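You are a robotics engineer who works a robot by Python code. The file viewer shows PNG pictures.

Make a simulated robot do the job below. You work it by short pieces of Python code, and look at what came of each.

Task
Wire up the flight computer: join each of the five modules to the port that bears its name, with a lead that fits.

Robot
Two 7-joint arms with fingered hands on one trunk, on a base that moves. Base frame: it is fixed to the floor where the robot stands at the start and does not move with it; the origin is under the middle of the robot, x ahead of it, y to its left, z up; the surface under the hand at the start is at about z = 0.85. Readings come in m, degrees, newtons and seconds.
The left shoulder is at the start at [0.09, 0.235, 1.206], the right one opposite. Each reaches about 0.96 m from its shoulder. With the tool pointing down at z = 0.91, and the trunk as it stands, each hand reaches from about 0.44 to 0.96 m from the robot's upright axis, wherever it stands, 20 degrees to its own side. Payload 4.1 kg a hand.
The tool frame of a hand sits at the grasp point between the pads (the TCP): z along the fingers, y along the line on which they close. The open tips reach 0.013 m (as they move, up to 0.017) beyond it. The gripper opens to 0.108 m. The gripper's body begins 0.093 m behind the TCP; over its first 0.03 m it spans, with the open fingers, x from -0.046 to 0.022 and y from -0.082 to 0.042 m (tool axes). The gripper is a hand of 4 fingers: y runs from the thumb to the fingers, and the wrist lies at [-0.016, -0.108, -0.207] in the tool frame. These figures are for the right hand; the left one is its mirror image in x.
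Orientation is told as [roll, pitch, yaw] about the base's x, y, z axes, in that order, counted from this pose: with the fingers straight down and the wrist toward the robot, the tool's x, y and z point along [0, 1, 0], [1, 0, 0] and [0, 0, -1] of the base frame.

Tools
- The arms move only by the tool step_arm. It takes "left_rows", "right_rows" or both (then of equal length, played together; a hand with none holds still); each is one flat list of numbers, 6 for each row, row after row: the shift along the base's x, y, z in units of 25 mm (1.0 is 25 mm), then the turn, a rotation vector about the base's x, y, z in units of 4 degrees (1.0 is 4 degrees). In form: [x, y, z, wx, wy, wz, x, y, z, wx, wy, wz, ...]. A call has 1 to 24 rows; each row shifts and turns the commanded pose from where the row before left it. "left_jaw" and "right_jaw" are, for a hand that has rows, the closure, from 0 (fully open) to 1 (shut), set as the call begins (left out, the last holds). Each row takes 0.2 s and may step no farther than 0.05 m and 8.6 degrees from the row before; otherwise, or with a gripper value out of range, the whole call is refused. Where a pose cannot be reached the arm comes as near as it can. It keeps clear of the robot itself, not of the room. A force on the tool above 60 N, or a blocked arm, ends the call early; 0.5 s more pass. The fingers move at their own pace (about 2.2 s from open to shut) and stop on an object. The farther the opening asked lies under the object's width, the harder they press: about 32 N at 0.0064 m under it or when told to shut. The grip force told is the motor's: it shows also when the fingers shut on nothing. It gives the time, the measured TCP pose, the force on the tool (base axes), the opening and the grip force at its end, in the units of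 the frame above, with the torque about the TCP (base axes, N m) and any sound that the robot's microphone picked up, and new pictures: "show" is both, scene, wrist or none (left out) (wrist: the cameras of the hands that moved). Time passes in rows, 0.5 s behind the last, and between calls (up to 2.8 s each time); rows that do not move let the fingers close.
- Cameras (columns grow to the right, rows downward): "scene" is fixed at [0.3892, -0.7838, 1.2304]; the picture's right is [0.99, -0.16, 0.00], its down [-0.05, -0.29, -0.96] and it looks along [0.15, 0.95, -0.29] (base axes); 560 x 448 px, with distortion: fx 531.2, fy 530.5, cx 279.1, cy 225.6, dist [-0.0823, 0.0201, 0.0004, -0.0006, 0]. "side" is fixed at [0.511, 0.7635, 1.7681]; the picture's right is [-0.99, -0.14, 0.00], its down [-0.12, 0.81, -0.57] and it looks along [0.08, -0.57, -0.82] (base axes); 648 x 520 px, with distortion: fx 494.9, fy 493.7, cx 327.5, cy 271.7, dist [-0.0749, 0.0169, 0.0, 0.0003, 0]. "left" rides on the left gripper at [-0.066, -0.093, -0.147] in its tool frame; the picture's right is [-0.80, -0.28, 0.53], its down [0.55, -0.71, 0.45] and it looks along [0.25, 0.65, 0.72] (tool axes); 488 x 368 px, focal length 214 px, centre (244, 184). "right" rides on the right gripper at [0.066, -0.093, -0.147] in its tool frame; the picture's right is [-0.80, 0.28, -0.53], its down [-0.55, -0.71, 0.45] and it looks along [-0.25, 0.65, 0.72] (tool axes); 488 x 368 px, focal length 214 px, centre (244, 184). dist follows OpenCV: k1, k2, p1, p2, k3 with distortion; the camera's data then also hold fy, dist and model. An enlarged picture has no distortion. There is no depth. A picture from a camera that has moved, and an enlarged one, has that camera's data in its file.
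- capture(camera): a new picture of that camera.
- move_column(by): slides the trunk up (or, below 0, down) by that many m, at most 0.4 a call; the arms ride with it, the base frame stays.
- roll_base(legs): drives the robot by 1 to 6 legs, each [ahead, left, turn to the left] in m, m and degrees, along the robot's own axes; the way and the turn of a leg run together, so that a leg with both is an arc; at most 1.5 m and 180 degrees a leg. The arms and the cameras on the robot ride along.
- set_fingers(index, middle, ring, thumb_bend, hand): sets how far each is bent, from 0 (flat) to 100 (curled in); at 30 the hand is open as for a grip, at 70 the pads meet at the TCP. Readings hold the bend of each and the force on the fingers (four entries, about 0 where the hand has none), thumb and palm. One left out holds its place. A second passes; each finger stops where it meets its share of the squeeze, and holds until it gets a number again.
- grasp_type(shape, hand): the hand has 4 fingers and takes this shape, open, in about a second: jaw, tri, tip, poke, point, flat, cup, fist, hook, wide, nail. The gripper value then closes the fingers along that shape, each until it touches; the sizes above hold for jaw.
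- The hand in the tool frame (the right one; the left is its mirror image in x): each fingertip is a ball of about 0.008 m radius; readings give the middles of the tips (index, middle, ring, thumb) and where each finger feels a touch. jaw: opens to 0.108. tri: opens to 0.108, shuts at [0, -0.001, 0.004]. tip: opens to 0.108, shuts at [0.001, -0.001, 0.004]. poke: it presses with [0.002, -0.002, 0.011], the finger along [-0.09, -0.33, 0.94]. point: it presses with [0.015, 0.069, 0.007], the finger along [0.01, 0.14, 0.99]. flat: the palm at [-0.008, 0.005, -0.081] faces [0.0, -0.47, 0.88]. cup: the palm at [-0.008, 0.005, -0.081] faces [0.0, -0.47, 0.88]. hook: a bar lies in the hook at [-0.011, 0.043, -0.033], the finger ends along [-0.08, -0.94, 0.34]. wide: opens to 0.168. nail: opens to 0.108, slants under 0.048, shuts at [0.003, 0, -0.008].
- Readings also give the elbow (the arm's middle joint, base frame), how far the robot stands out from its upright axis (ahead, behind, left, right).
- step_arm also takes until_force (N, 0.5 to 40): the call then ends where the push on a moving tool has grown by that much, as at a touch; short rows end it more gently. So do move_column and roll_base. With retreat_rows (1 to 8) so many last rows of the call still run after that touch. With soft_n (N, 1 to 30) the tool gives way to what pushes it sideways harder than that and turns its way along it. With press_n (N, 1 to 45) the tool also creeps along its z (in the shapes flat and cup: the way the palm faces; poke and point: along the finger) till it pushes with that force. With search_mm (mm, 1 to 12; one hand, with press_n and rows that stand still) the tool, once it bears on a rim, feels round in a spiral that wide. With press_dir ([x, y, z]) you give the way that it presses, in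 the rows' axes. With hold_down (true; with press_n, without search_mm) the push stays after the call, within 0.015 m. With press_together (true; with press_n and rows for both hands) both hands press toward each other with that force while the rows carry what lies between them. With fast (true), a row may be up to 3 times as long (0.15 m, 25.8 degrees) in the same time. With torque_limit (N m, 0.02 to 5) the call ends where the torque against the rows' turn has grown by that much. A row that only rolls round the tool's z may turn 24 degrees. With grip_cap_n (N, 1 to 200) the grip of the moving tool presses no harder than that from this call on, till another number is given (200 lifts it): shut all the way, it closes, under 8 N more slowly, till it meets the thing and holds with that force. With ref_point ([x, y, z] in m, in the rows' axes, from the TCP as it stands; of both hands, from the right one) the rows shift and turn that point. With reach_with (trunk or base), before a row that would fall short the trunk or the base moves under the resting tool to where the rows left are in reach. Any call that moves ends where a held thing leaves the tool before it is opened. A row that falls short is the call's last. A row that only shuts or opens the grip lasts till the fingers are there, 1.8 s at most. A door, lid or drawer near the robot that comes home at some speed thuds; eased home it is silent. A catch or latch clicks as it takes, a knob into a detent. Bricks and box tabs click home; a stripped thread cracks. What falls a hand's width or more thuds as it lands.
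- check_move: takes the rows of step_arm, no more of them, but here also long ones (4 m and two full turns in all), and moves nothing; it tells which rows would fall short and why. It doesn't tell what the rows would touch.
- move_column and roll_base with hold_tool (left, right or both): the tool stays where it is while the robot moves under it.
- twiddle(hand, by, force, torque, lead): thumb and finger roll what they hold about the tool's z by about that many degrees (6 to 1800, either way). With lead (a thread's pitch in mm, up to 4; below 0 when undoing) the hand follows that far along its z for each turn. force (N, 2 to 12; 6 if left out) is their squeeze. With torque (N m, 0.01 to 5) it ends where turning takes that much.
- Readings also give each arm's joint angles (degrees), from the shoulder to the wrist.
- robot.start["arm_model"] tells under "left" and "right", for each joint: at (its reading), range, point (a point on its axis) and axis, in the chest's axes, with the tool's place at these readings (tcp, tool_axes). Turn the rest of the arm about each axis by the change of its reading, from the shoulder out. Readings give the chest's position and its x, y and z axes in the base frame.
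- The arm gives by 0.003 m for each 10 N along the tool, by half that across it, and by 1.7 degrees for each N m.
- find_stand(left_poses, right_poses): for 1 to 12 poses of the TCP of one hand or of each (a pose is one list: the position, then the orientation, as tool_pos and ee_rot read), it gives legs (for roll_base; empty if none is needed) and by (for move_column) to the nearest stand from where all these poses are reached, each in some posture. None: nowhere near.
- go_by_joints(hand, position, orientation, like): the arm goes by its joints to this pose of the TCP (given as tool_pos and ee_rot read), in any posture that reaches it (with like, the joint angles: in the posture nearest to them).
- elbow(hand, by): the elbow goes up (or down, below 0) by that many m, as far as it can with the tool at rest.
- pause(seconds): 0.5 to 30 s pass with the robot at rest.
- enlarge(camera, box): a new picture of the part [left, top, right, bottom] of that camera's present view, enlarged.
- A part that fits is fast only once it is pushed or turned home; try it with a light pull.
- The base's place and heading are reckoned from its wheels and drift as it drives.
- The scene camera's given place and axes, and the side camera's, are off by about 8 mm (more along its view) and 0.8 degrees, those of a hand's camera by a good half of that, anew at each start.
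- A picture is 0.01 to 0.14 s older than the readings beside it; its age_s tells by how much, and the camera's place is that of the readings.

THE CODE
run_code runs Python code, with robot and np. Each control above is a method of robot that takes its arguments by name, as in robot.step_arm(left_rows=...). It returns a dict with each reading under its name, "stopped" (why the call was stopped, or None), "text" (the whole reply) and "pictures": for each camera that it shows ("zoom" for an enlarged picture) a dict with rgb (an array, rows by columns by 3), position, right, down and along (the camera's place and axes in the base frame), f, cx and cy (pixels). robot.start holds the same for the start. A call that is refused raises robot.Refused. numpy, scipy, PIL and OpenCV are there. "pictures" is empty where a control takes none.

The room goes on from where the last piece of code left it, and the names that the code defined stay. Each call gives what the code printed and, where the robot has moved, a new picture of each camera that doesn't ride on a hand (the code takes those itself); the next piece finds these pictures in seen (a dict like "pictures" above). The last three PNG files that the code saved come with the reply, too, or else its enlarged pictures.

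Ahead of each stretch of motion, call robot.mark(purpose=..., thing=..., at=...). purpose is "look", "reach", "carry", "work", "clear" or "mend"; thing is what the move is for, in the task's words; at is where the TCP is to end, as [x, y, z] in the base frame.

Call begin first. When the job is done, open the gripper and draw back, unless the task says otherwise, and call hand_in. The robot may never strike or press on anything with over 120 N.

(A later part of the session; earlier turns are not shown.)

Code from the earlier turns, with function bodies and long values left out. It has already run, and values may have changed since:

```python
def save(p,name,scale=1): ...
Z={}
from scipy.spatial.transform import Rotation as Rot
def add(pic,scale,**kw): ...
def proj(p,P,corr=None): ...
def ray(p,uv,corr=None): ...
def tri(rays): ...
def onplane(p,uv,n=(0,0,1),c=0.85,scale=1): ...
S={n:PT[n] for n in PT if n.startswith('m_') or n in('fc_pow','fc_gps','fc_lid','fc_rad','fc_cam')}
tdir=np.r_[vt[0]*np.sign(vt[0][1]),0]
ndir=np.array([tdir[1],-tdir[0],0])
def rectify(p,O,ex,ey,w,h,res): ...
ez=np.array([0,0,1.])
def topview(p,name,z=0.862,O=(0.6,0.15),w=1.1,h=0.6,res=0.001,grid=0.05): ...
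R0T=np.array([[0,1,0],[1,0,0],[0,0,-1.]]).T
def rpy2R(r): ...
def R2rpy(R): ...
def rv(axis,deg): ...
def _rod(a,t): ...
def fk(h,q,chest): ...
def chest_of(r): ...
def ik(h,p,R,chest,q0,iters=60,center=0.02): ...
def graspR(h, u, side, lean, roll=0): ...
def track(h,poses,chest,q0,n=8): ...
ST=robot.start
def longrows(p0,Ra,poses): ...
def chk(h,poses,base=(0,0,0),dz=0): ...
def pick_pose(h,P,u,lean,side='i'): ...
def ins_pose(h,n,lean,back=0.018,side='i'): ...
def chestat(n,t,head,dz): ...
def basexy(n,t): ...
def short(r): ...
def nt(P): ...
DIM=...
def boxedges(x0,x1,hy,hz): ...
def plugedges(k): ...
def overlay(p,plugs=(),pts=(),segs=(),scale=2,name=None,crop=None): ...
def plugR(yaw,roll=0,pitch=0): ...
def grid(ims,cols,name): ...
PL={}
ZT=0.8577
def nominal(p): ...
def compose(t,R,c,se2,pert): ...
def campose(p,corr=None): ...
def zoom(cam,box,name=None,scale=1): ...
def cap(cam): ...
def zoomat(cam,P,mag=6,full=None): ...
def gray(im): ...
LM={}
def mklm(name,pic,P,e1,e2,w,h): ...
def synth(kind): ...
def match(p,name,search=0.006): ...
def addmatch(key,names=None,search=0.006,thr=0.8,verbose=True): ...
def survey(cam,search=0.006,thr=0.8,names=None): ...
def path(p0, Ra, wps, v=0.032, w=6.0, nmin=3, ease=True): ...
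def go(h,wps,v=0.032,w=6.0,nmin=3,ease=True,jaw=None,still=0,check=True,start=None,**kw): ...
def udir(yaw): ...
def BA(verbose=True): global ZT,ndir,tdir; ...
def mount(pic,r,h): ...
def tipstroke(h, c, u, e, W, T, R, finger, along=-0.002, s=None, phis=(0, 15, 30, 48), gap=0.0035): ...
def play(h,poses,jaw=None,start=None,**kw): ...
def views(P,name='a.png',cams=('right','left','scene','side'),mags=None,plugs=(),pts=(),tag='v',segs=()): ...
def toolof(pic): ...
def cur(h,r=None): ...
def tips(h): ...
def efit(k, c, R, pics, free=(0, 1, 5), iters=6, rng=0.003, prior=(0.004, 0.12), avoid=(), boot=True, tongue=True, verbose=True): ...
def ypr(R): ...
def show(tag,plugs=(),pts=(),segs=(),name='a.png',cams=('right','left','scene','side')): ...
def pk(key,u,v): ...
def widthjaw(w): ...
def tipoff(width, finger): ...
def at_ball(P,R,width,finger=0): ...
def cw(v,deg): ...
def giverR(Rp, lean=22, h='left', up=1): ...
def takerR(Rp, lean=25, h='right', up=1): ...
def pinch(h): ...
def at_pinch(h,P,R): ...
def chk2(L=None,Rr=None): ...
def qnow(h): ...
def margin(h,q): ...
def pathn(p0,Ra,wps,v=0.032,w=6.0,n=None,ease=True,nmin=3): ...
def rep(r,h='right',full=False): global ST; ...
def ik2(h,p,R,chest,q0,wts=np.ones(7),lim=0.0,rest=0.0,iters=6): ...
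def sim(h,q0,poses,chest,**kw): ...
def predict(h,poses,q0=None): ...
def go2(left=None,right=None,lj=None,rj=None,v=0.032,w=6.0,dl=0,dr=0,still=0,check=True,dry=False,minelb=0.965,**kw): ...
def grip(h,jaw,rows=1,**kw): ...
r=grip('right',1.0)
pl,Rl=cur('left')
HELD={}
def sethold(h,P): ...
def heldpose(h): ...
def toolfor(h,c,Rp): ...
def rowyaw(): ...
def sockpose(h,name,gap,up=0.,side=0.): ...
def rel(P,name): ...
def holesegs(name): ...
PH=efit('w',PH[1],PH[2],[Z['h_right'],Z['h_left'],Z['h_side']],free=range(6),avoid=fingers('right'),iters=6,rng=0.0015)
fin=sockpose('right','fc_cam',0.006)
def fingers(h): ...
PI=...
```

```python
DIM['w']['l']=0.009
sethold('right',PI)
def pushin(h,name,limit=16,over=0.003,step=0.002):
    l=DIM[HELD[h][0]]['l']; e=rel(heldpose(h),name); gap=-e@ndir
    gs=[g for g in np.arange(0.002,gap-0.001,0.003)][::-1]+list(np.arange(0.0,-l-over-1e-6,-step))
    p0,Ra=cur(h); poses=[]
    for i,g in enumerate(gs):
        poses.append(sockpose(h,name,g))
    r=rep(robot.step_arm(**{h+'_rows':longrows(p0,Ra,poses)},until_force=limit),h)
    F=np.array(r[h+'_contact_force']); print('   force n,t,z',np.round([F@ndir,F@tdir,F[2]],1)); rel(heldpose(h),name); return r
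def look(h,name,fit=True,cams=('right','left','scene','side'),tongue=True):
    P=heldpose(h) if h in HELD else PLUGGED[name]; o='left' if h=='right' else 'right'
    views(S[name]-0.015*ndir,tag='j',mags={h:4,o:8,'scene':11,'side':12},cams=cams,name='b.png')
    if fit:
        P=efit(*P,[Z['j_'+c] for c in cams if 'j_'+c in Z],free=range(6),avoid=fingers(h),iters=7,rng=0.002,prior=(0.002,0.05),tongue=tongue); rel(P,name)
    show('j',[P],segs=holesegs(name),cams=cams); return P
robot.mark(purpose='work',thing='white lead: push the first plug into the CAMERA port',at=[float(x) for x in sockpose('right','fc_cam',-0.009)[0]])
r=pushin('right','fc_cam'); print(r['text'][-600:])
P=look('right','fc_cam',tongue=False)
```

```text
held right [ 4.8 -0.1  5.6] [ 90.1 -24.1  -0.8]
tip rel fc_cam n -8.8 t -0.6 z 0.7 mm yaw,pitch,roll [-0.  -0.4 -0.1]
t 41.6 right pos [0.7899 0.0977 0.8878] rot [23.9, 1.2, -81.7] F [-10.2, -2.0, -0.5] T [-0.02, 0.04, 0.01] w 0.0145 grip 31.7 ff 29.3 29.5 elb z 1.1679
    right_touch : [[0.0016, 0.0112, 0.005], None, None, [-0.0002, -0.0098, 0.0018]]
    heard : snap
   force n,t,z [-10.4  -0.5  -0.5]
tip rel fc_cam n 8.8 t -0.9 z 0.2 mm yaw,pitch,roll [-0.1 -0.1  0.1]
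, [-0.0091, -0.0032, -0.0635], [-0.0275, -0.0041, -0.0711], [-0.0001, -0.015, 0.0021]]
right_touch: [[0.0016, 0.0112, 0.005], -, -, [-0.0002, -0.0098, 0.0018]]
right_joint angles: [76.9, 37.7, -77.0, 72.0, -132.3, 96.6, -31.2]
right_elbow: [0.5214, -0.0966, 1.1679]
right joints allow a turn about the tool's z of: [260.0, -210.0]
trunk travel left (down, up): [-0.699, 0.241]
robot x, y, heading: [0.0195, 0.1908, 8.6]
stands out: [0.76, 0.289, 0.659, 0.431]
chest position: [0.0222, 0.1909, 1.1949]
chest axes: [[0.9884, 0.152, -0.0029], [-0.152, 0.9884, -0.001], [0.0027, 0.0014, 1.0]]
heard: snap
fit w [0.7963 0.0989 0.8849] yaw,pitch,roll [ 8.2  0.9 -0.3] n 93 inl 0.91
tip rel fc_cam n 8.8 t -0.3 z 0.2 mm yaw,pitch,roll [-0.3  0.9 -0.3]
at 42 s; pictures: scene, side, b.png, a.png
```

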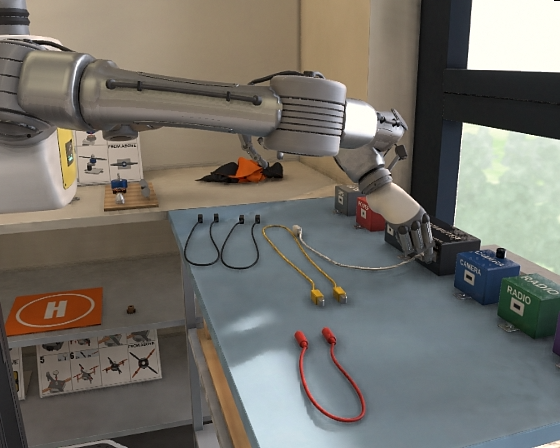

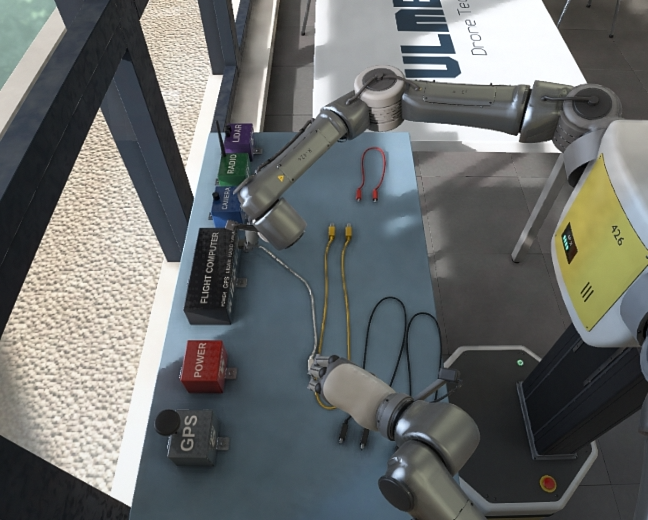

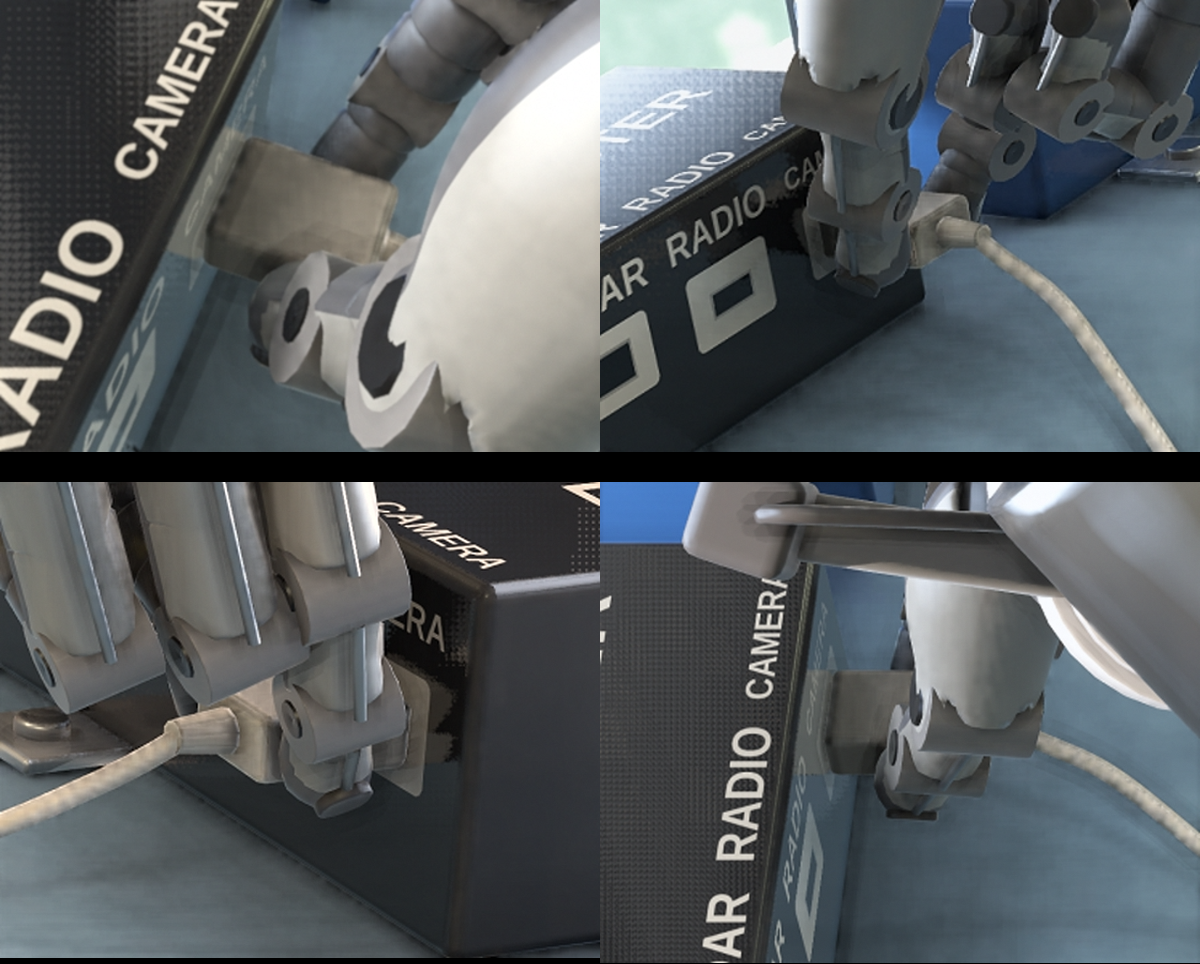

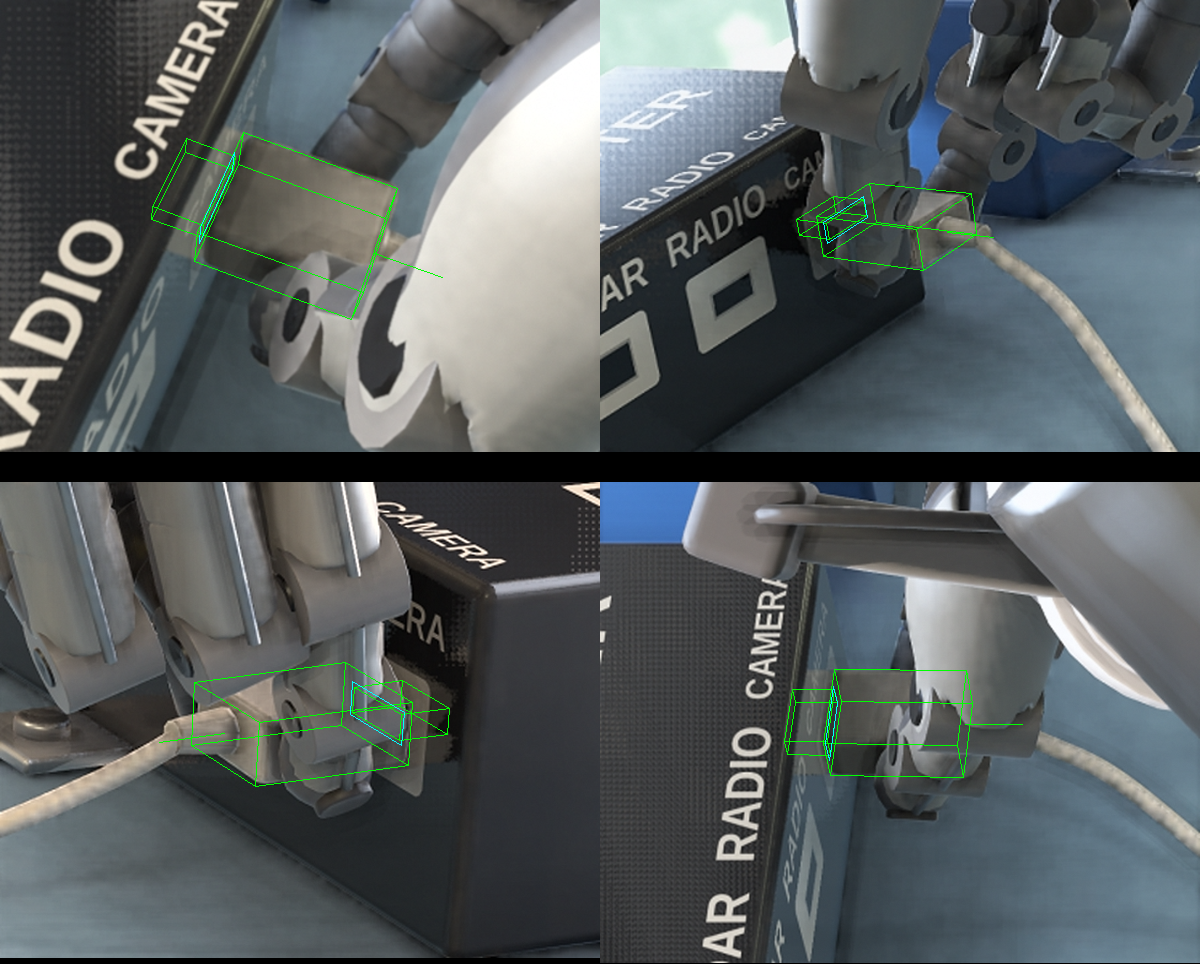

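```python
def tug(h,name,pull=2.5,kst=3300.):
    F=np.array(ST[h+'_contact_force'])@ndir; d=(max(0,-F)+pull)/kst
    r=rep(robot.step_arm(**{h+'_rows':list(-ndir*d/2/0.025)+[0,0,0]+list(-ndir*d/2/0.025)+[0,0,0]+[0.]*12}),h)
    F=np.array(r[h+'_mean force']); print('   pulled back %.1f mm; mean force n,t,z'%(d*1000),np.round([F@ndir,F@tdir,F[2]],1)); rel(heldpose(h),name); return F@ndir
robot.mark(purpose='work',thing='white lead: light pull on the first plug',at=[float(x) for x in cur('right')[0]])
tug('right','fc_cam')
views(np.r_[PL['wB'][1][:2]+[0.01,-0.03],ZT+0.01],tag='v',mags={'left':2,'scene':6,'side':5},cams=('left','scene','side'))
```

```text
t 42.9 right pos [0.7909 0.0981 0.8889] rot [24.1, 1.3, -81.8] F [-1.8, 0.5, 0.3] T [-0.01, 0.0, -0.01] w 0.0146 grip 31.5 ff 29.6 29.4 elb z 1.17
    left_mean force : [-0.21, 0.17, -0.43]
    right_mean force : [-1.62, -0.32, -0.03]
    right_touch : [[-0.0001, 0.0114, 0.0043], None, None, [0.0002, -0.0095, 0.0023]]
   pulled back 3.9 mm; mean force n,t,z [-1.6 -0.1 -0. ]
tip rel fc_cam n 8.2 t -0.3 z -0.3 mm yaw,pitch,roll [-0.   0.1  0.2]
at 43 s; pictures: scene, side, a.png
```

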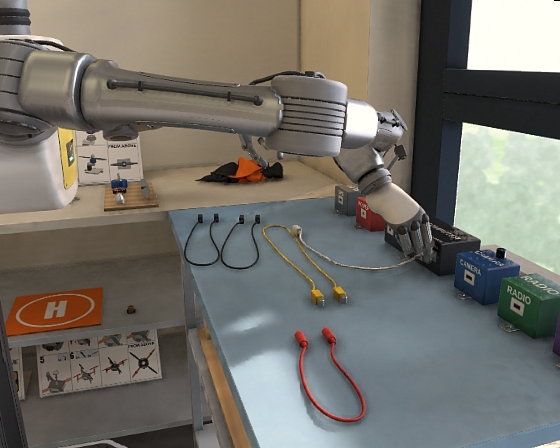

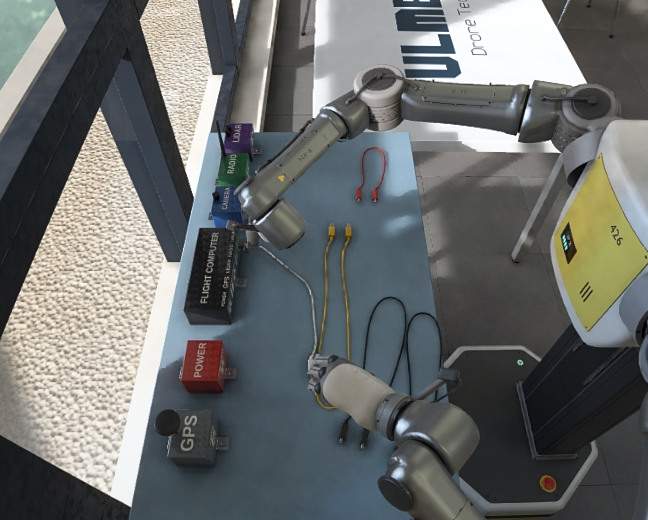

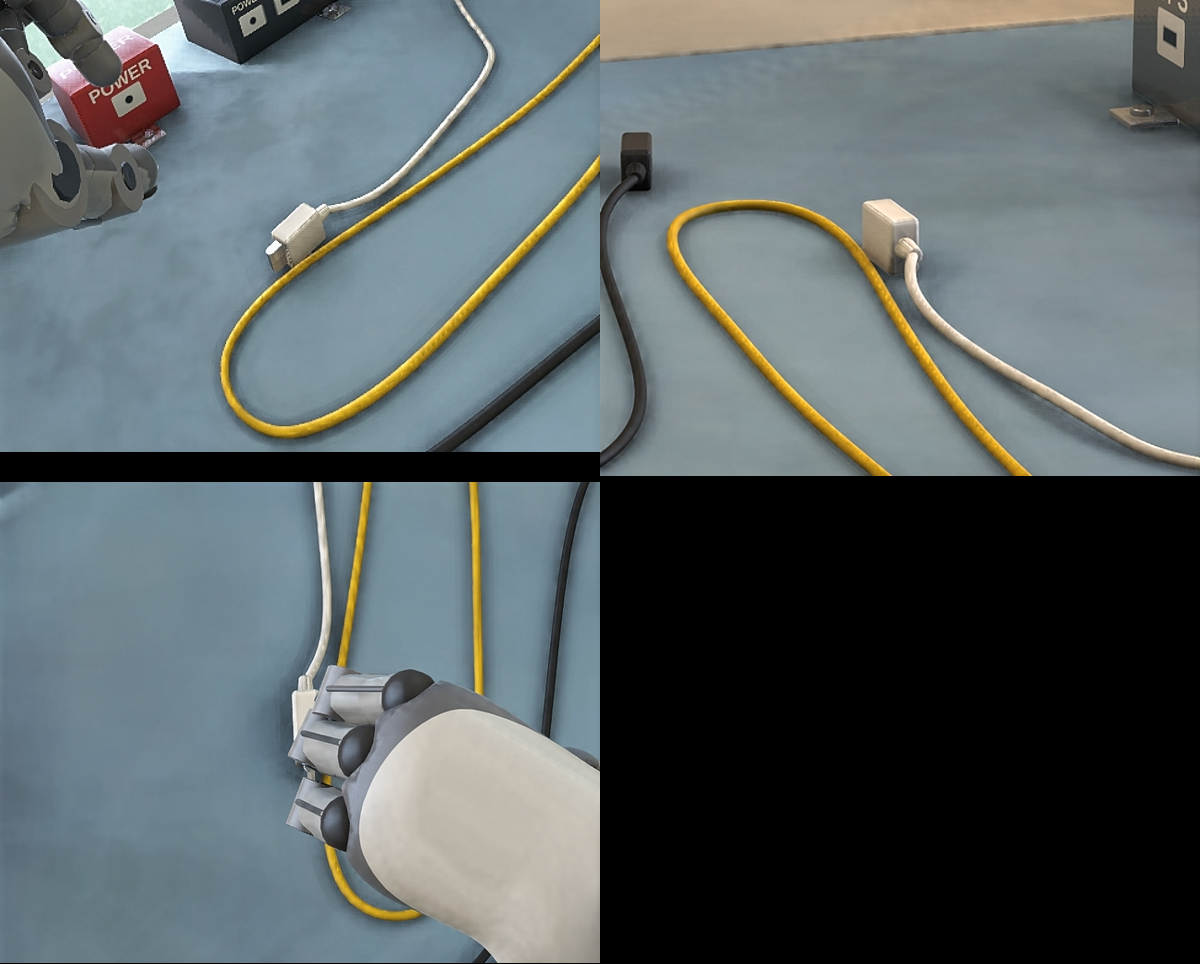

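```python
tug('right','fc_cam',pull=2.5,kst=2300.)
a=tri([ray(Z['v_left'],pk('v_left',297,218)),ray(Z['v_scene'],pk('v_scene',892,209))]); print(a)
views(a-0.01*ez,tag='v',mags={'left':6,'scene':10,'side':10},cams=('left','scene','side'))
PL['wB']=efit('w',np.r_[a[:2],ZT+0.01],plugR(100,90),[Z['v_left'],Z['v_scene']])
show('v',[PL['wB']],cams=('left','scene','side'))
```

```text
t 44.2 right pos [0.7884 0.0974 0.8877] rot [24.4, 1.2, -81.7] F [6.7, 0.4, 0.6] T [0.04, -0.01, 0.0] w 0.0146 grip 32.5 ff 29.6 29.3 elb z 1.1717
    left_mean force : [0.28, -0.02, -0.11]
    right_mean force : [5.75, 0.44, 0.05]
    right_touch : [[0.001, 0.0112, 0.0034], None, None, [0.0002, -0.0098, 0.0021]]
   pulled back 1.8 mm; mean force n,t,z [ 5.8 -0.4  0. ]
tip rel fc_cam n 7.2 t -0.8 z -0.1 mm yaw,pitch,roll [-0.2  0.2  0.2]
[0.5967 0.3656 0.8714]
fit w [0.5964 0.3673 0.86  ] yaw,pitch,roll [102.2  -0.   90. ] n 106 inl 0.85
at 44 s; pictures: scene, side, a.png
```

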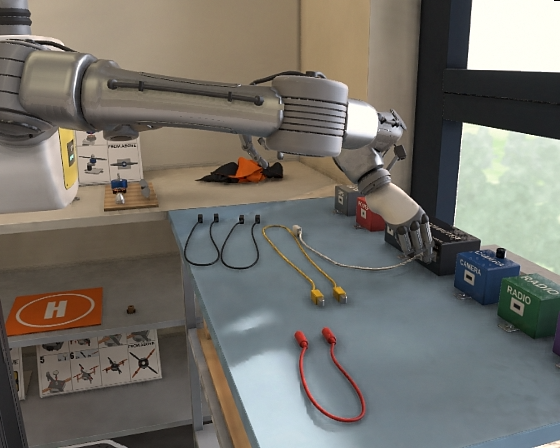

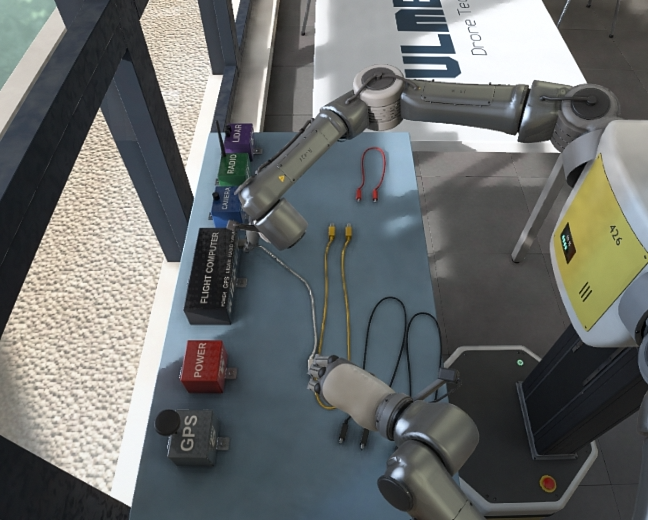

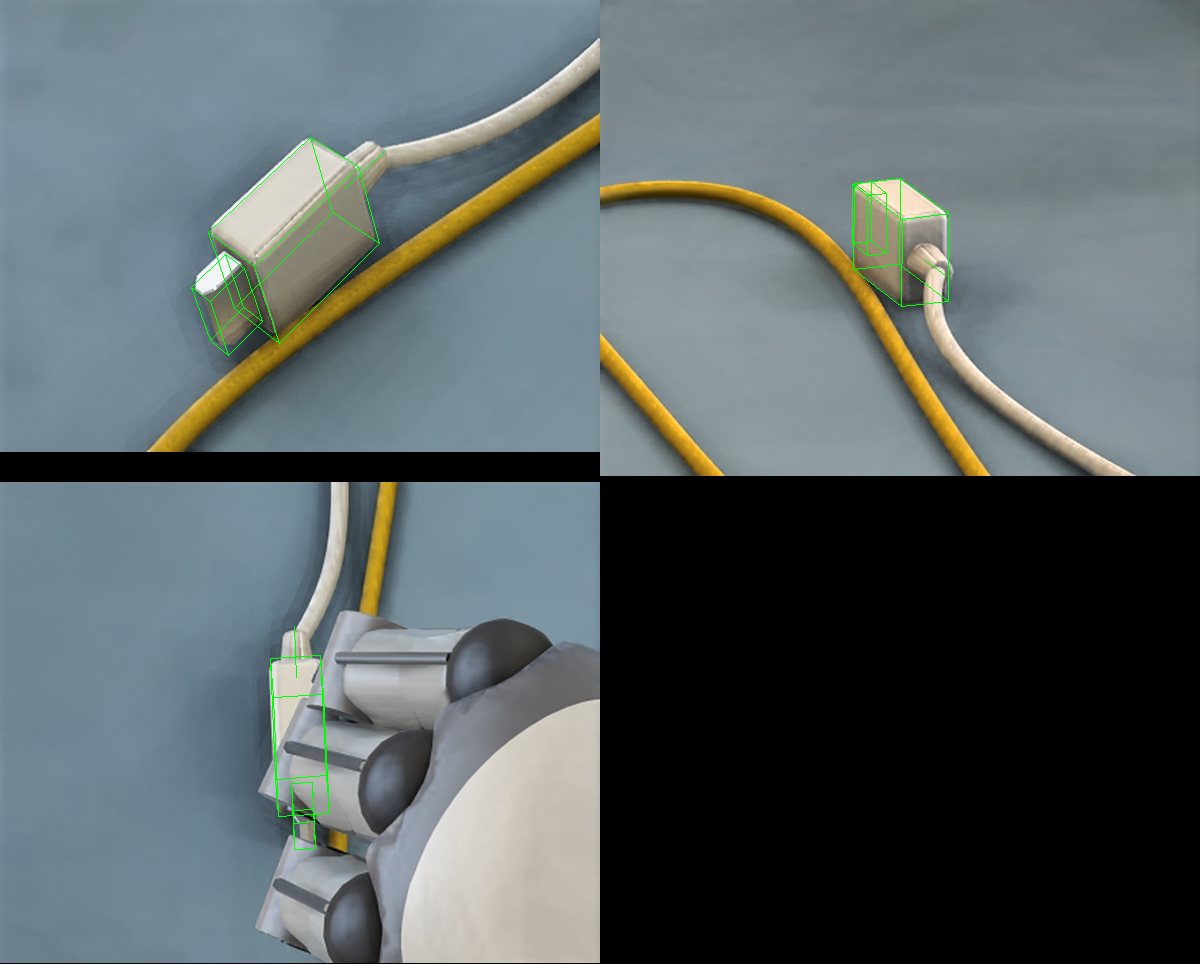

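```python
PLUGGED={}
def waitpose(H,RpH,h='right',back=0.06,aside=0.07):
    tk=at_pinch(h,H-RpH[:,0]*0.0055,takerR(RpH,25,h)); return (tk[0]-tk[1][:,2]*back-RpH[:,0]*aside,tk[1])
def pickpose(P,height,lean=18,x=0.008,h='left'):
    k,c,Rp=P; up=1 if Rp[2,1]>0 else -1; gR=giverR(Rp,lean,h,up); q=c+Rp[:,0]*x; q[2]=ZT+height
    return at_pinch(h,q,gR)
def fl(p): return [round(float(x),4) for x in p]
H=np.array([0.63,0.31,0.965]); RpH=plugR(76,62)
gp=pickpose(PL['wB'],0.0155,lean=18); wait=waitpose(H,RpH)
pr,Rr_=cur('right')
Rw=[(pr-Rr_[:,2]*0.03,Rr_),(pr+[-0.05,0.03,0.09],Rot.from_rotvec(0.35*Rot.from_matrix(wait[1]@Rr_.T).as_rotvec()).as_matrix()@Rr_),wait]
Lw=[(gp[0]+0.035*ez,gp[1]),gp]
go2(Lw,Rw,v=dict(left=[0.028,0.011],right=[0.016,0.03,0.03]),dl=5,dry=True)
robot.mark(purpose='clear',thing='white lead, first plug',at=fl(Rw[0][0]))
PLUGGED['fc_cam']=('w',S['fc_cam']-0.014*ndir,plugR(rowyaw())); HELD.pop('right')
grip('right',widthjaw(0.030))
robot.mark(purpose='reach',thing='white lead (CAMERA), second plug',at=fl(gp[0]))
go2(Lw,Rw,v=dict(left=[0.028,0.011],right=[0.016,0.03,0.03]),dl=5)
views(PL['wB'][1],tag='v',mags={'left':3,'right':5},cams=('right','left'),name='b.png')
P=efit(*PL['wB'],[Z['v_left'],Z['v_right']],avoid=fingers('left'))
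print('left balls in plug frame',(tips('left')[[0,3]]-P[1])@P[2]*1000)
show('v',[P],pts=list(tips('left')[[0,3]]),cams=('right','left'),name='b.png')
views(S['fc_cam']-0.015*ndir,tag='j',mags={'scene':11,'side':12,'left':8},cams=('scene','side','left'),plugs=[PLUGGED['fc_cam']])
```

```text
predict left 19 {'q': array([  38.,   42.,  -36.,  111., -143.,   76., -116.]), 'elb': np.float64(0.992), 'wr': np.float64(1.061), 'err': np.float64(0.0), 'marg': 21}
   predict right 19 {'q': array([  67.,   44.,  -55.,   65.,  -75.,   89., -107.]), 'elb': np.float64(1.135), 'wr': np.float64(1.078), 'err': np.float64(0.0), 'marg': 16}
t 46.5 right pos [0.7885 0.0977 0.8877] rot [24.1, 1.2, -81.5] F [-0.3, 0.6, -0.6] T [0.02, 0.01, 0.0] w 0.0282 grip 0.1 ff 0.0 0.1 elb z 1.1701
    left_mean force : [-0.17, 0.06, 0.09]
    right_mean force : [0.03, -0.32, 0.02]
   predict left 19 {'q': array([  39.,   42.,  -36.,  110., -143.,   75., -116.]), 'elb': np.float64(0.993), 'wr': np.float64(1.061), 'err': np.float64(0.0), 'marg': 21}
   predict right 19 {'q': array([  67.,   44.,  -55.,   65.,  -75.,   89., -107.]), 'elb': np.float64(1.135), 'wr': np.float64(1.079), 'err': np.float64(0.0), 'marg': 17}
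t 51.3 left pos [0.5975 0.3773 0.8684] rot [-18.0, 0.0, 12.3] F [-0.1, -0.6, 0.1] T [-0.02, 0.02, -0.01] w 0.0252 grip 0.1 ff 0.0 0.1 elb z 0.9906
t 51.3 right pos [0.6535 0.1986 0.9922] rot [25.5, 62.3, -13.6] F [0.5, -0.1, 0.1] T [-0.01, 0.0, -0.01] w 0.028 grip 0.1 ff 0.1 0.0 elb z 1.1319
   err left [ 1.4 -0.3  0.1] deg [-0.05 -0.06  0.14] q [38.1, 42.4, -35.3, 111.3, -143.4, 76.0, -116.3]
   err right [-1.5  0.1  0.5] deg [ 0.25 -0.07 -0.02] q [65.9, 44.5, -54.1, 66.8, -75.5, 89.0, -105.7]
fit w [0.5958 0.3673 0.86  ] yaw,pitch,roll [100.5  -0.   90. ] n 109 inl 0.90
left balls in plug frame [[  6.7333   4.9916  21.8962]
 [  8.293    6.0202 -18.4767]]
at 51 s; pictures: scene, side, b.png, a.png
```

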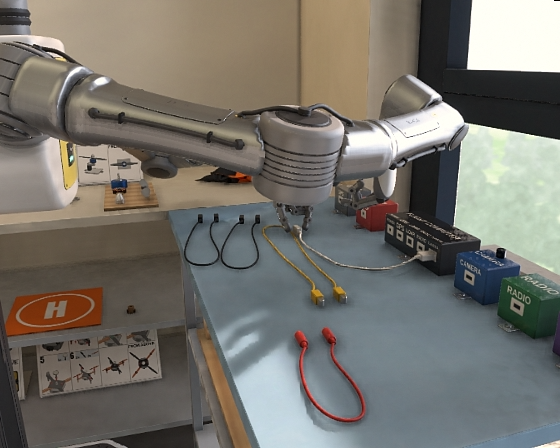

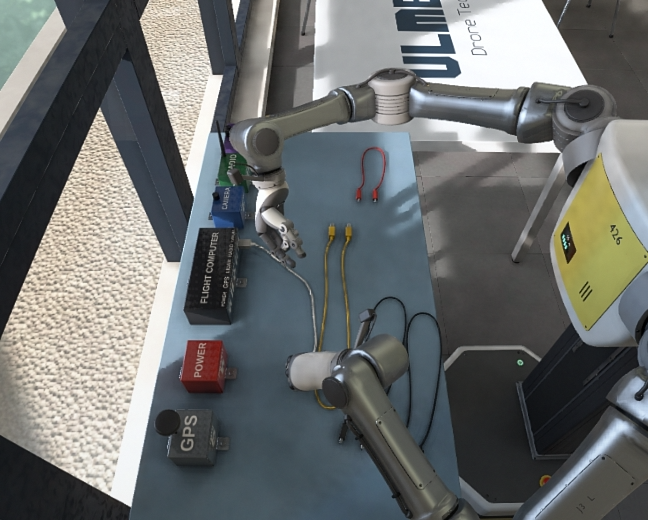

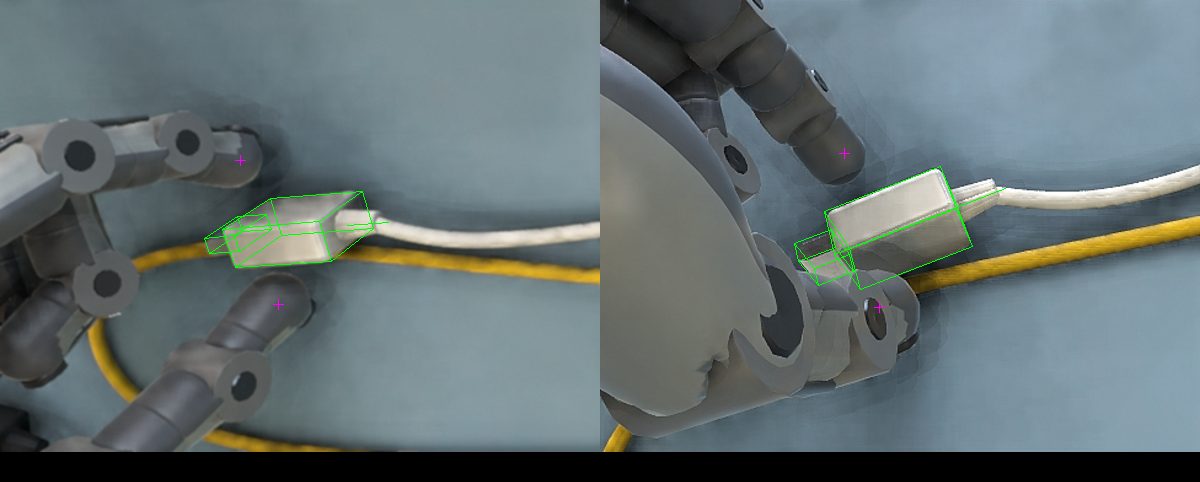

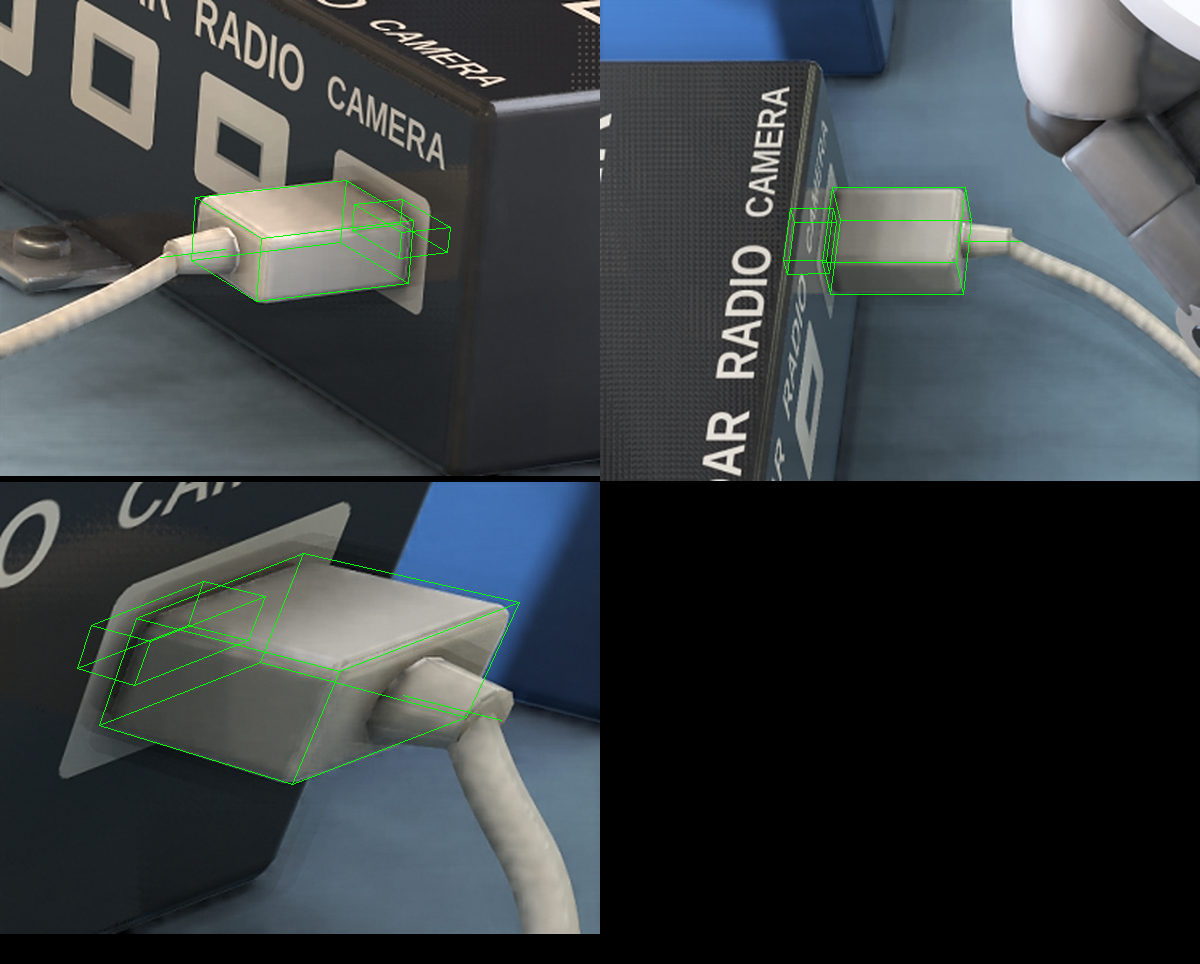

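```python
def lift_to(h,P,H,RpH,lean,via=0.03,v=0.022,dry=False):
    # after the pinch: carry the plug P to the pose (H,RpH)
    sethold(h,P); p,R=cur(h); tgt=toolfor(h,H,RpH)
    return go2(**{h:[(p+via*ez,R),tgt]},v=v,dry=dry)
def infit(h,mags=None,cams=('right','left'),avoid=None,rng=0.003,name='a.png'):
    P=heldpose(h); o='left' if h=='right' else 'right'
    views(P[1],tag='h',mags={h:3.5,o:5,'side':10,'scene':10,**(mags or {})},cams=cams,name=name)
    P=efit(*P,[Z['h_'+c] for c in cams],free=range(6),avoid=avoid or fingers(h),iters=8,rng=rng,prior=(0.003,0.08))
    print(h,'balls in plug frame',np.round((tips(h)[[0,3]]-P[1])@P[2]*1000,1).tolist()); sethold(h,P)
    show('h',[P],pts=list(tips(h)[[0,3]]),cams=cams,name=name); return P
lift_to('left',P,H,RpH,18,dry=True)
r=rep(robot.step_arm(left_rows=list(-P[2][:,2]*0.0012/0.025)+[0,0,0]+[0.]*6,left_jaw=1.0),'left')
assert 0.004<r['left_width']<0.011 and r['left_finger_force']>10
robot.mark(purpose='carry',thing='white lead (CAMERA), second plug: lift it for the other hand',at=fl(H))
lift_to('left',P,H,RpH,18)
PH=infit('left')
```

```text
held left [-4.7 -2.6 11.4] [88.  18.1 90.7]
   predict left 10 {'q': array([  41.,   45.,  -35.,  113., -141.,   47., -135.]), 'elb': np.float64(0.997), 'wr': np.float64(1.071), 'err': np.float64(0.0), 'marg': 22}
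t 52.2 left pos [0.5957 0.3776 0.8692] rot [-18.0, -0.1, 12.4] F [-0.1, 0.3, 0.4] T [-0.01, 0.03, 0.0] w 0.0076 grip 11.7 ff 1.4 1.2 elb z 0.9912
    left_touch : [[-0.0009, 0.0056, 0.0045], None, None, [0.0001, -0.006, 0.0037]]
held left [-5.3 -3.  11.2] [88.3 17.9 90.6]
   predict left 10 {'q': array([  41.,   45.,  -35.,  113., -141.,   47., -136.]), 'elb': np.float64(0.997), 'wr': np.float64(1.071), 'err': np.float64(0.0), 'marg': 22}
t 54.7 left pos [0.6276 0.3221 0.9748] rot [-19.0, -27.9, -11.6] F [-0.2, 0.6, 0.7] T [0.01, -0.03, 0.04] w 0.0065 grip 31.9 ff 29.4 29.4 elb z 1.0112
    left_touch : [[-0.0008, 0.0072, 0.0037], None, None, [-0.0009, -0.0046, 0.0034]]
   err left [-2.2  0.   1.6] deg [-0.13  0.17  0.17] q [40.2, 45.2, -33.9, 114.7, -141.2, 48.8, -135.2]
fit w [0.6294 0.3081 0.9688] yaw,pitch,roll [77.2  0.7 66.8] n 67 inl 0.81
left balls in plug frame [[7.8, 5.4, 11.2], [8.3, 5.6, -10.9]]
held left [-7.1 -0.2 10.8] [88.7 19.2 95.1]
at 55 s; pictures: scene, side, a.png
```

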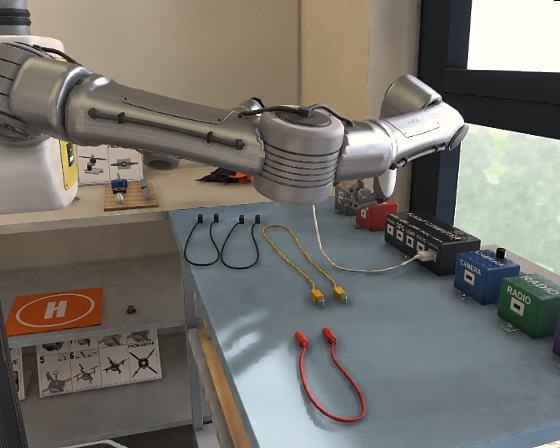

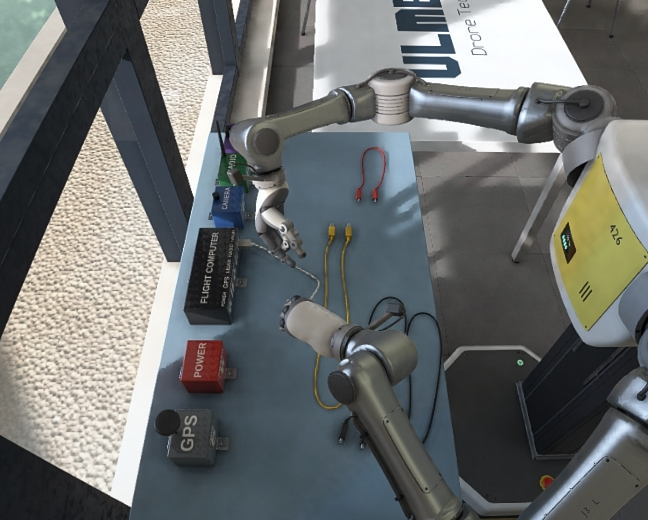

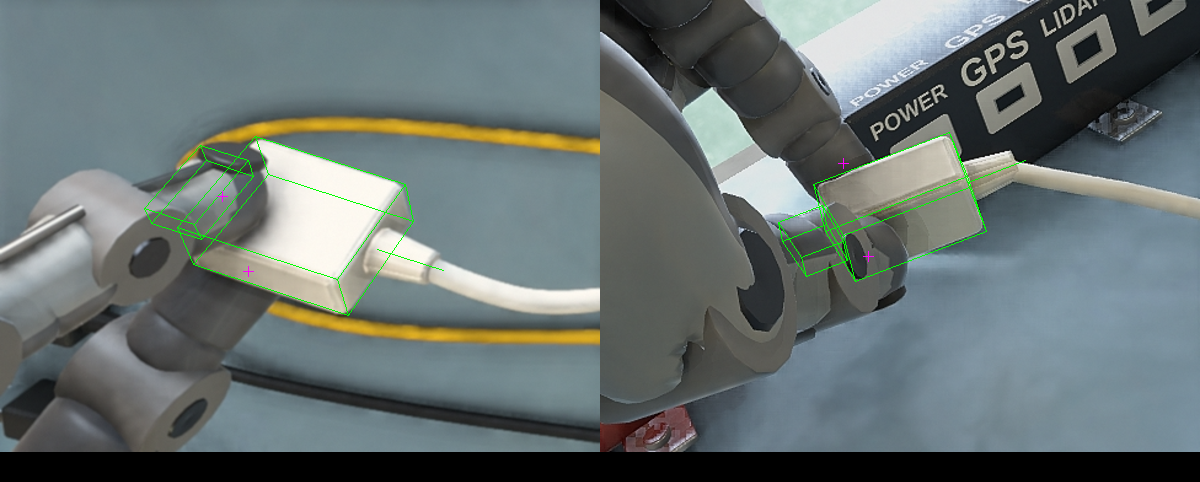

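```python
def take_approach(h,P,what,lean=25,x=-0.0055,deep=0.0012,clear=0.006,up=1,dry=False):
    k,c,Rp=P; o='left' if h=='right' else 'right'
    tk=at_pinch(h,c+Rp[:,0]*x-Rp[:,2]*up*deep,takerR(Rp,lean,h,up)); tpre=(tk[0]-tk[1][:,2]*0.035,tk[1])
    if dry: return go2(**{h:[tpre,tk]},v=[0.028,0.012],dry=True)
    robot.mark(purpose='reach',thing=what+': take it over across its wide side',at=fl(tk[0]))
    go2(**{h:[tpre,tk],h[0]+'j':widthjaw(DIM[k]['W']+2*clear+0.001)},v=[0.028,0.012])
    views(c,tag='h',mags={'left':3,'right':3},cams=('right','left'))
    P=efit(*heldpose(o),[Z['h_right'],Z['h_left']],free=range(6),avoid=fingers('left')+fingers('right'),iters=6,rng=0.0015,prior=(0.0015,0.03))
    b=(tips(h)[[0,3]]-P[1])@P[2]*1000; print(h,'balls in plug frame',np.round(b,1).tolist(),'middle',np.round(b.mean(0),1))
    show('h',[P],pts=list(tips(h)[[0,3]]),cams=('right','left')); return P
PH=take_approach('right',PH,'white lead (CAMERA), second plug')
```

```text
predict right 8 {'q': array([  68.,   32.,  -57.,   59.,  -75.,   86., -103.]), 'elb': np.float64(1.111), 'wr': np.float64(1.138), 'err': np.float64(0.0), 'marg': 26}
t 56.8 right pos [0.6307 0.3004 0.9673] rot [27.0, 66.9, -11.0] F [0.8, -0.1, 0.6] T [0.01, 0.01, 0.01] w 0.0302 grip 0.0 ff 0.1 0.0 elb z 1.1089
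    left_touch : [[-0.001, 0.0066, 0.0037], None, None, [-0.001, -0.0053, 0.0029]]
   err right [-1.4 -0.2 -1.2] deg [ 0.04 -0.05  0.08] q [67.7, 32.5, -56.5, 60.8, -75.5, 86.2, -101.9]
fit w [0.6283 0.3087 0.9693] yaw,pitch,roll [77.4  1.  66.8] n 54 inl 0.98
right balls in plug frame [[-5.3, -25.0, -3.3], [-7.9, 23.1, -2.2]] middle [-6.6 -0.9 -2.8]
at 57 s; pictures: scene, side, a.png
```

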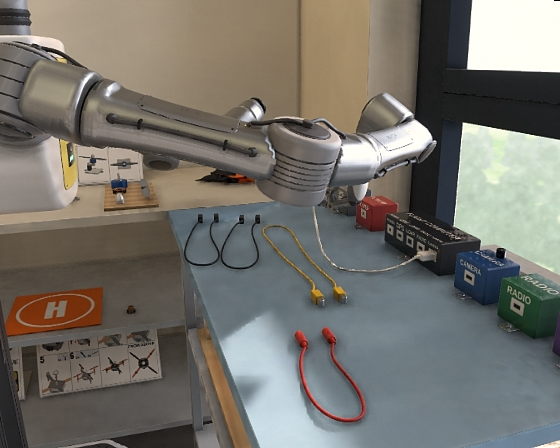

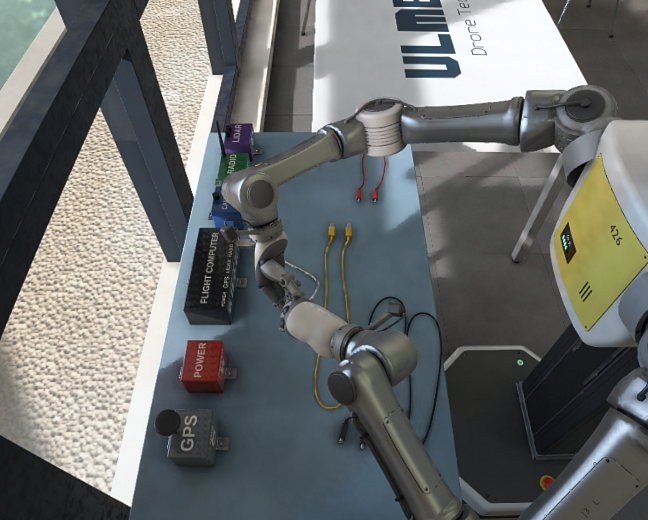

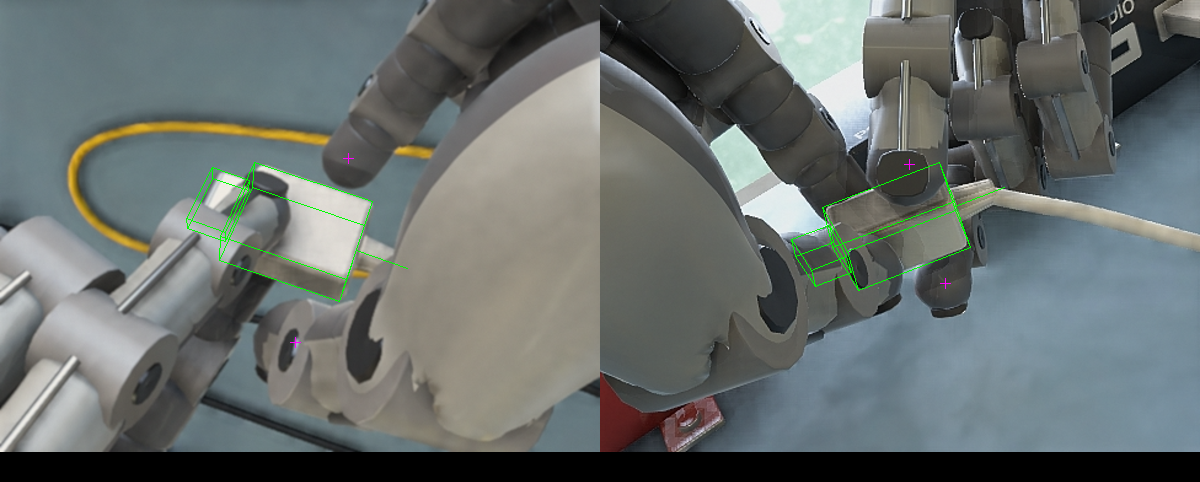

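```python
def take_close(h,P,what,x=-0.0055,deep=0.001,up=1):
    k,c,Rp=P; o='left' if h=='right' else 'right'
    m=(tips(h)[[0,3]].mean(0)-c)@Rp; d=Rp@(np.array([x,0,-deep*up])-m)
    if np.linalg.norm(d)>0.001: r=rep(robot.step_arm(**{h+'_rows':list(d/0.025)+[0.]*3+[0.]*30,h+'_jaw':1.0}),h)
    else: r=grip(h,1.0)
    assert DIM[k]['W']-0.009<r[h+'_width']<DIM[k]['W'] and r[h+'_finger_force']>10
    sethold(h,P); HELD.pop(o)
    robot.mark(purpose='clear',thing=what+': the other hand lets go',at=fl(cur(o)[0]))
    grip(o,widthjaw(DIM[k]['T']+0.014))
def blend(Ra,Rb,f): return Rot.from_rotvec(f*Rot.from_matrix(Rb@Ra.T).as_rotvec()).as_matrix()@Ra
take_close('right',PH,'white lead (CAMERA), second plug')
pl,Rl=cur('left'); pr,Rr_=cur('right')
Lw=[(pl-Rl[:,2]*0.035,Rl),(np.array([0.52,0.42,1.05]),Rl)]
fin=sockpose('right','m_cam',0.007); mid=sockpose('right','m_cam',0.045,up=0.025,side=0.01)
Rw=[(np.array([0.67,0.12,0.965]),blend(pr*0+Rr_ if False else Rr_,fin[1],0.62)),mid,fin]
robot.mark(purpose='carry',thing='white lead, second plug, to the CAMERA module',at=fl(sockpose('right','m_cam',-0.009)[0]))
go2(Lw,Rw,v=dict(left=[0.018,0.03],right=[0.03,0.028,0.012]),dr=3)
survey('right',search=0.003,thr=0.88,names=[n for n in LM if n.startswith('t_')]); BA(1)
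PI=look('right','m_cam')
```

```text
t 58.5 right pos [0.6319 0.3024 0.9692] rot [26.8, 66.8, -10.8] F [-2.0, 0.5, -0.3] T [0.01, -0.02, 0.0] w 0.0136 grip 32.0 ff 29.8 30.2 elb z 1.1109
    left_mean force : [0.55, -0.31, 0.26]
    left_touch : [[-0.0015, 0.0064, 0.0038], None, None, [-0.0008, -0.0054, 0.0035]]
    right_mean force : [-0.78, 0.0, -0.08]
    right_touch : [[0.0012, 0.0099, 0.0037], None, None, [-0.0002, -0.0099, 0.002]]
held right [ 3.7 -2.2  6.2] [ 90.4 -25.1   0.4]
t 60.0 left pos [0.6275 0.3226 0.9746] rot [-19.3, -28.0, -11.5] F [-0.1, 0.2, 0.2] T [-0.03, -0.02, -0.02] w 0.0239 grip 0.1 ff 0.1 0.0 elb z 1.0147
    left_mean force : [0.56, -0.11, -0.12]
    right_mean force : [-0.37, 0.25, 0.18]
    right_touch : [[0.0006, 0.0112, 0.0041], None, None, [-0.0006, -0.0106, 0.0019]]
   predict left 25 {'q': array([  31.,   70.,  -21.,  130., -122.,   43., -134.]), 'elb': np.float64(1.017), 'wr': np.float64(1.1), 'err': np.float64(0.0), 'marg': 14}
   predict right 25 {'q': array([  74.,   52.,  -79.,   80., -133.,   91.,  -33.]), 'elb': np.float64(1.11), 'wr': np.float64(1.069), 'err': np.float64(0.0), 'marg': 19}
t 65.3 left pos [0.5194 0.4212 1.0502] rot [-19.3, -28.0, -11.6] F [-0.3, -0.7, -0.8] T [0.0, -0.02, -0.01] w 0.0244 grip 0.1 ff 0.0 0.1 elb z 1.1011
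t 65.3 right pos [ 0.7883 -0.0212  0.8926] rot [24.8, -0.1, -81.8] F [-0.9, -0.1, -0.1] T [-0.01, -0.05, 0.01] w 0.0136 grip 32.4 ff 29.1 29.2 elb z 1.185
    right_touch : [[0.0003, 0.0111, 0.0047], None, None, [-0.0009, -0.0099, 0.0014]]
t 66.0 left pos [0.5195 0.4213 1.0501] rot [-19.3, -28.0, -11.5] F [-0.3, 0.3, 0.1] T [-0.02, 0.0, 0.04] w 0.0244 grip 0.1 ff 0.1 0.0 elb z 1.1011
t 66.0 right pos [ 0.7931 -0.0213  0.8901] rot [24.8, -0.1, -81.8] F [-0.8, 0.1, -0.4] T [0.0, 0.0, 0.01] w 0.0136 grip 32.0 ff 29.1 29.1 elb z 1.1882
    right_touch : [[0.0014, 0.0111, 0.0043], None, None, [0.0001, -0.0104, 0.0018]]
   err left [ 0.7  0.1 -0. ] deg [ 0.01 -0.01  0.15] q [29.6, 69.8, -19.5, 130.9, -122.7, 44.5, -134.0]
   err right [-1.  -0.9  1.8] deg [-0.06  0.33  0.02] q [73.3, 52.1, -77.5, 81.1, -133.3, 91.6, -33.8]
right survey t_rad:0.94 t_lid:0.95
BA ZS [0.8527 0.885  0.9151] sdz 0.0004 rms 0.37 row 8.47 fc_lid [0.7976 0.1843 0.8851]
fit w [ 0.7969 -0.0206  0.8877] yaw,pitch,roll [ 8.3  0.6 -0.9] n 110 inl 0.90
tip rel m_cam n -7.9 t -2.3 z 2.9 mm yaw,pitch,roll [-0.1  0.6 -0.9]
at 66 s; pictures: scene, side, b.png, a.png
```

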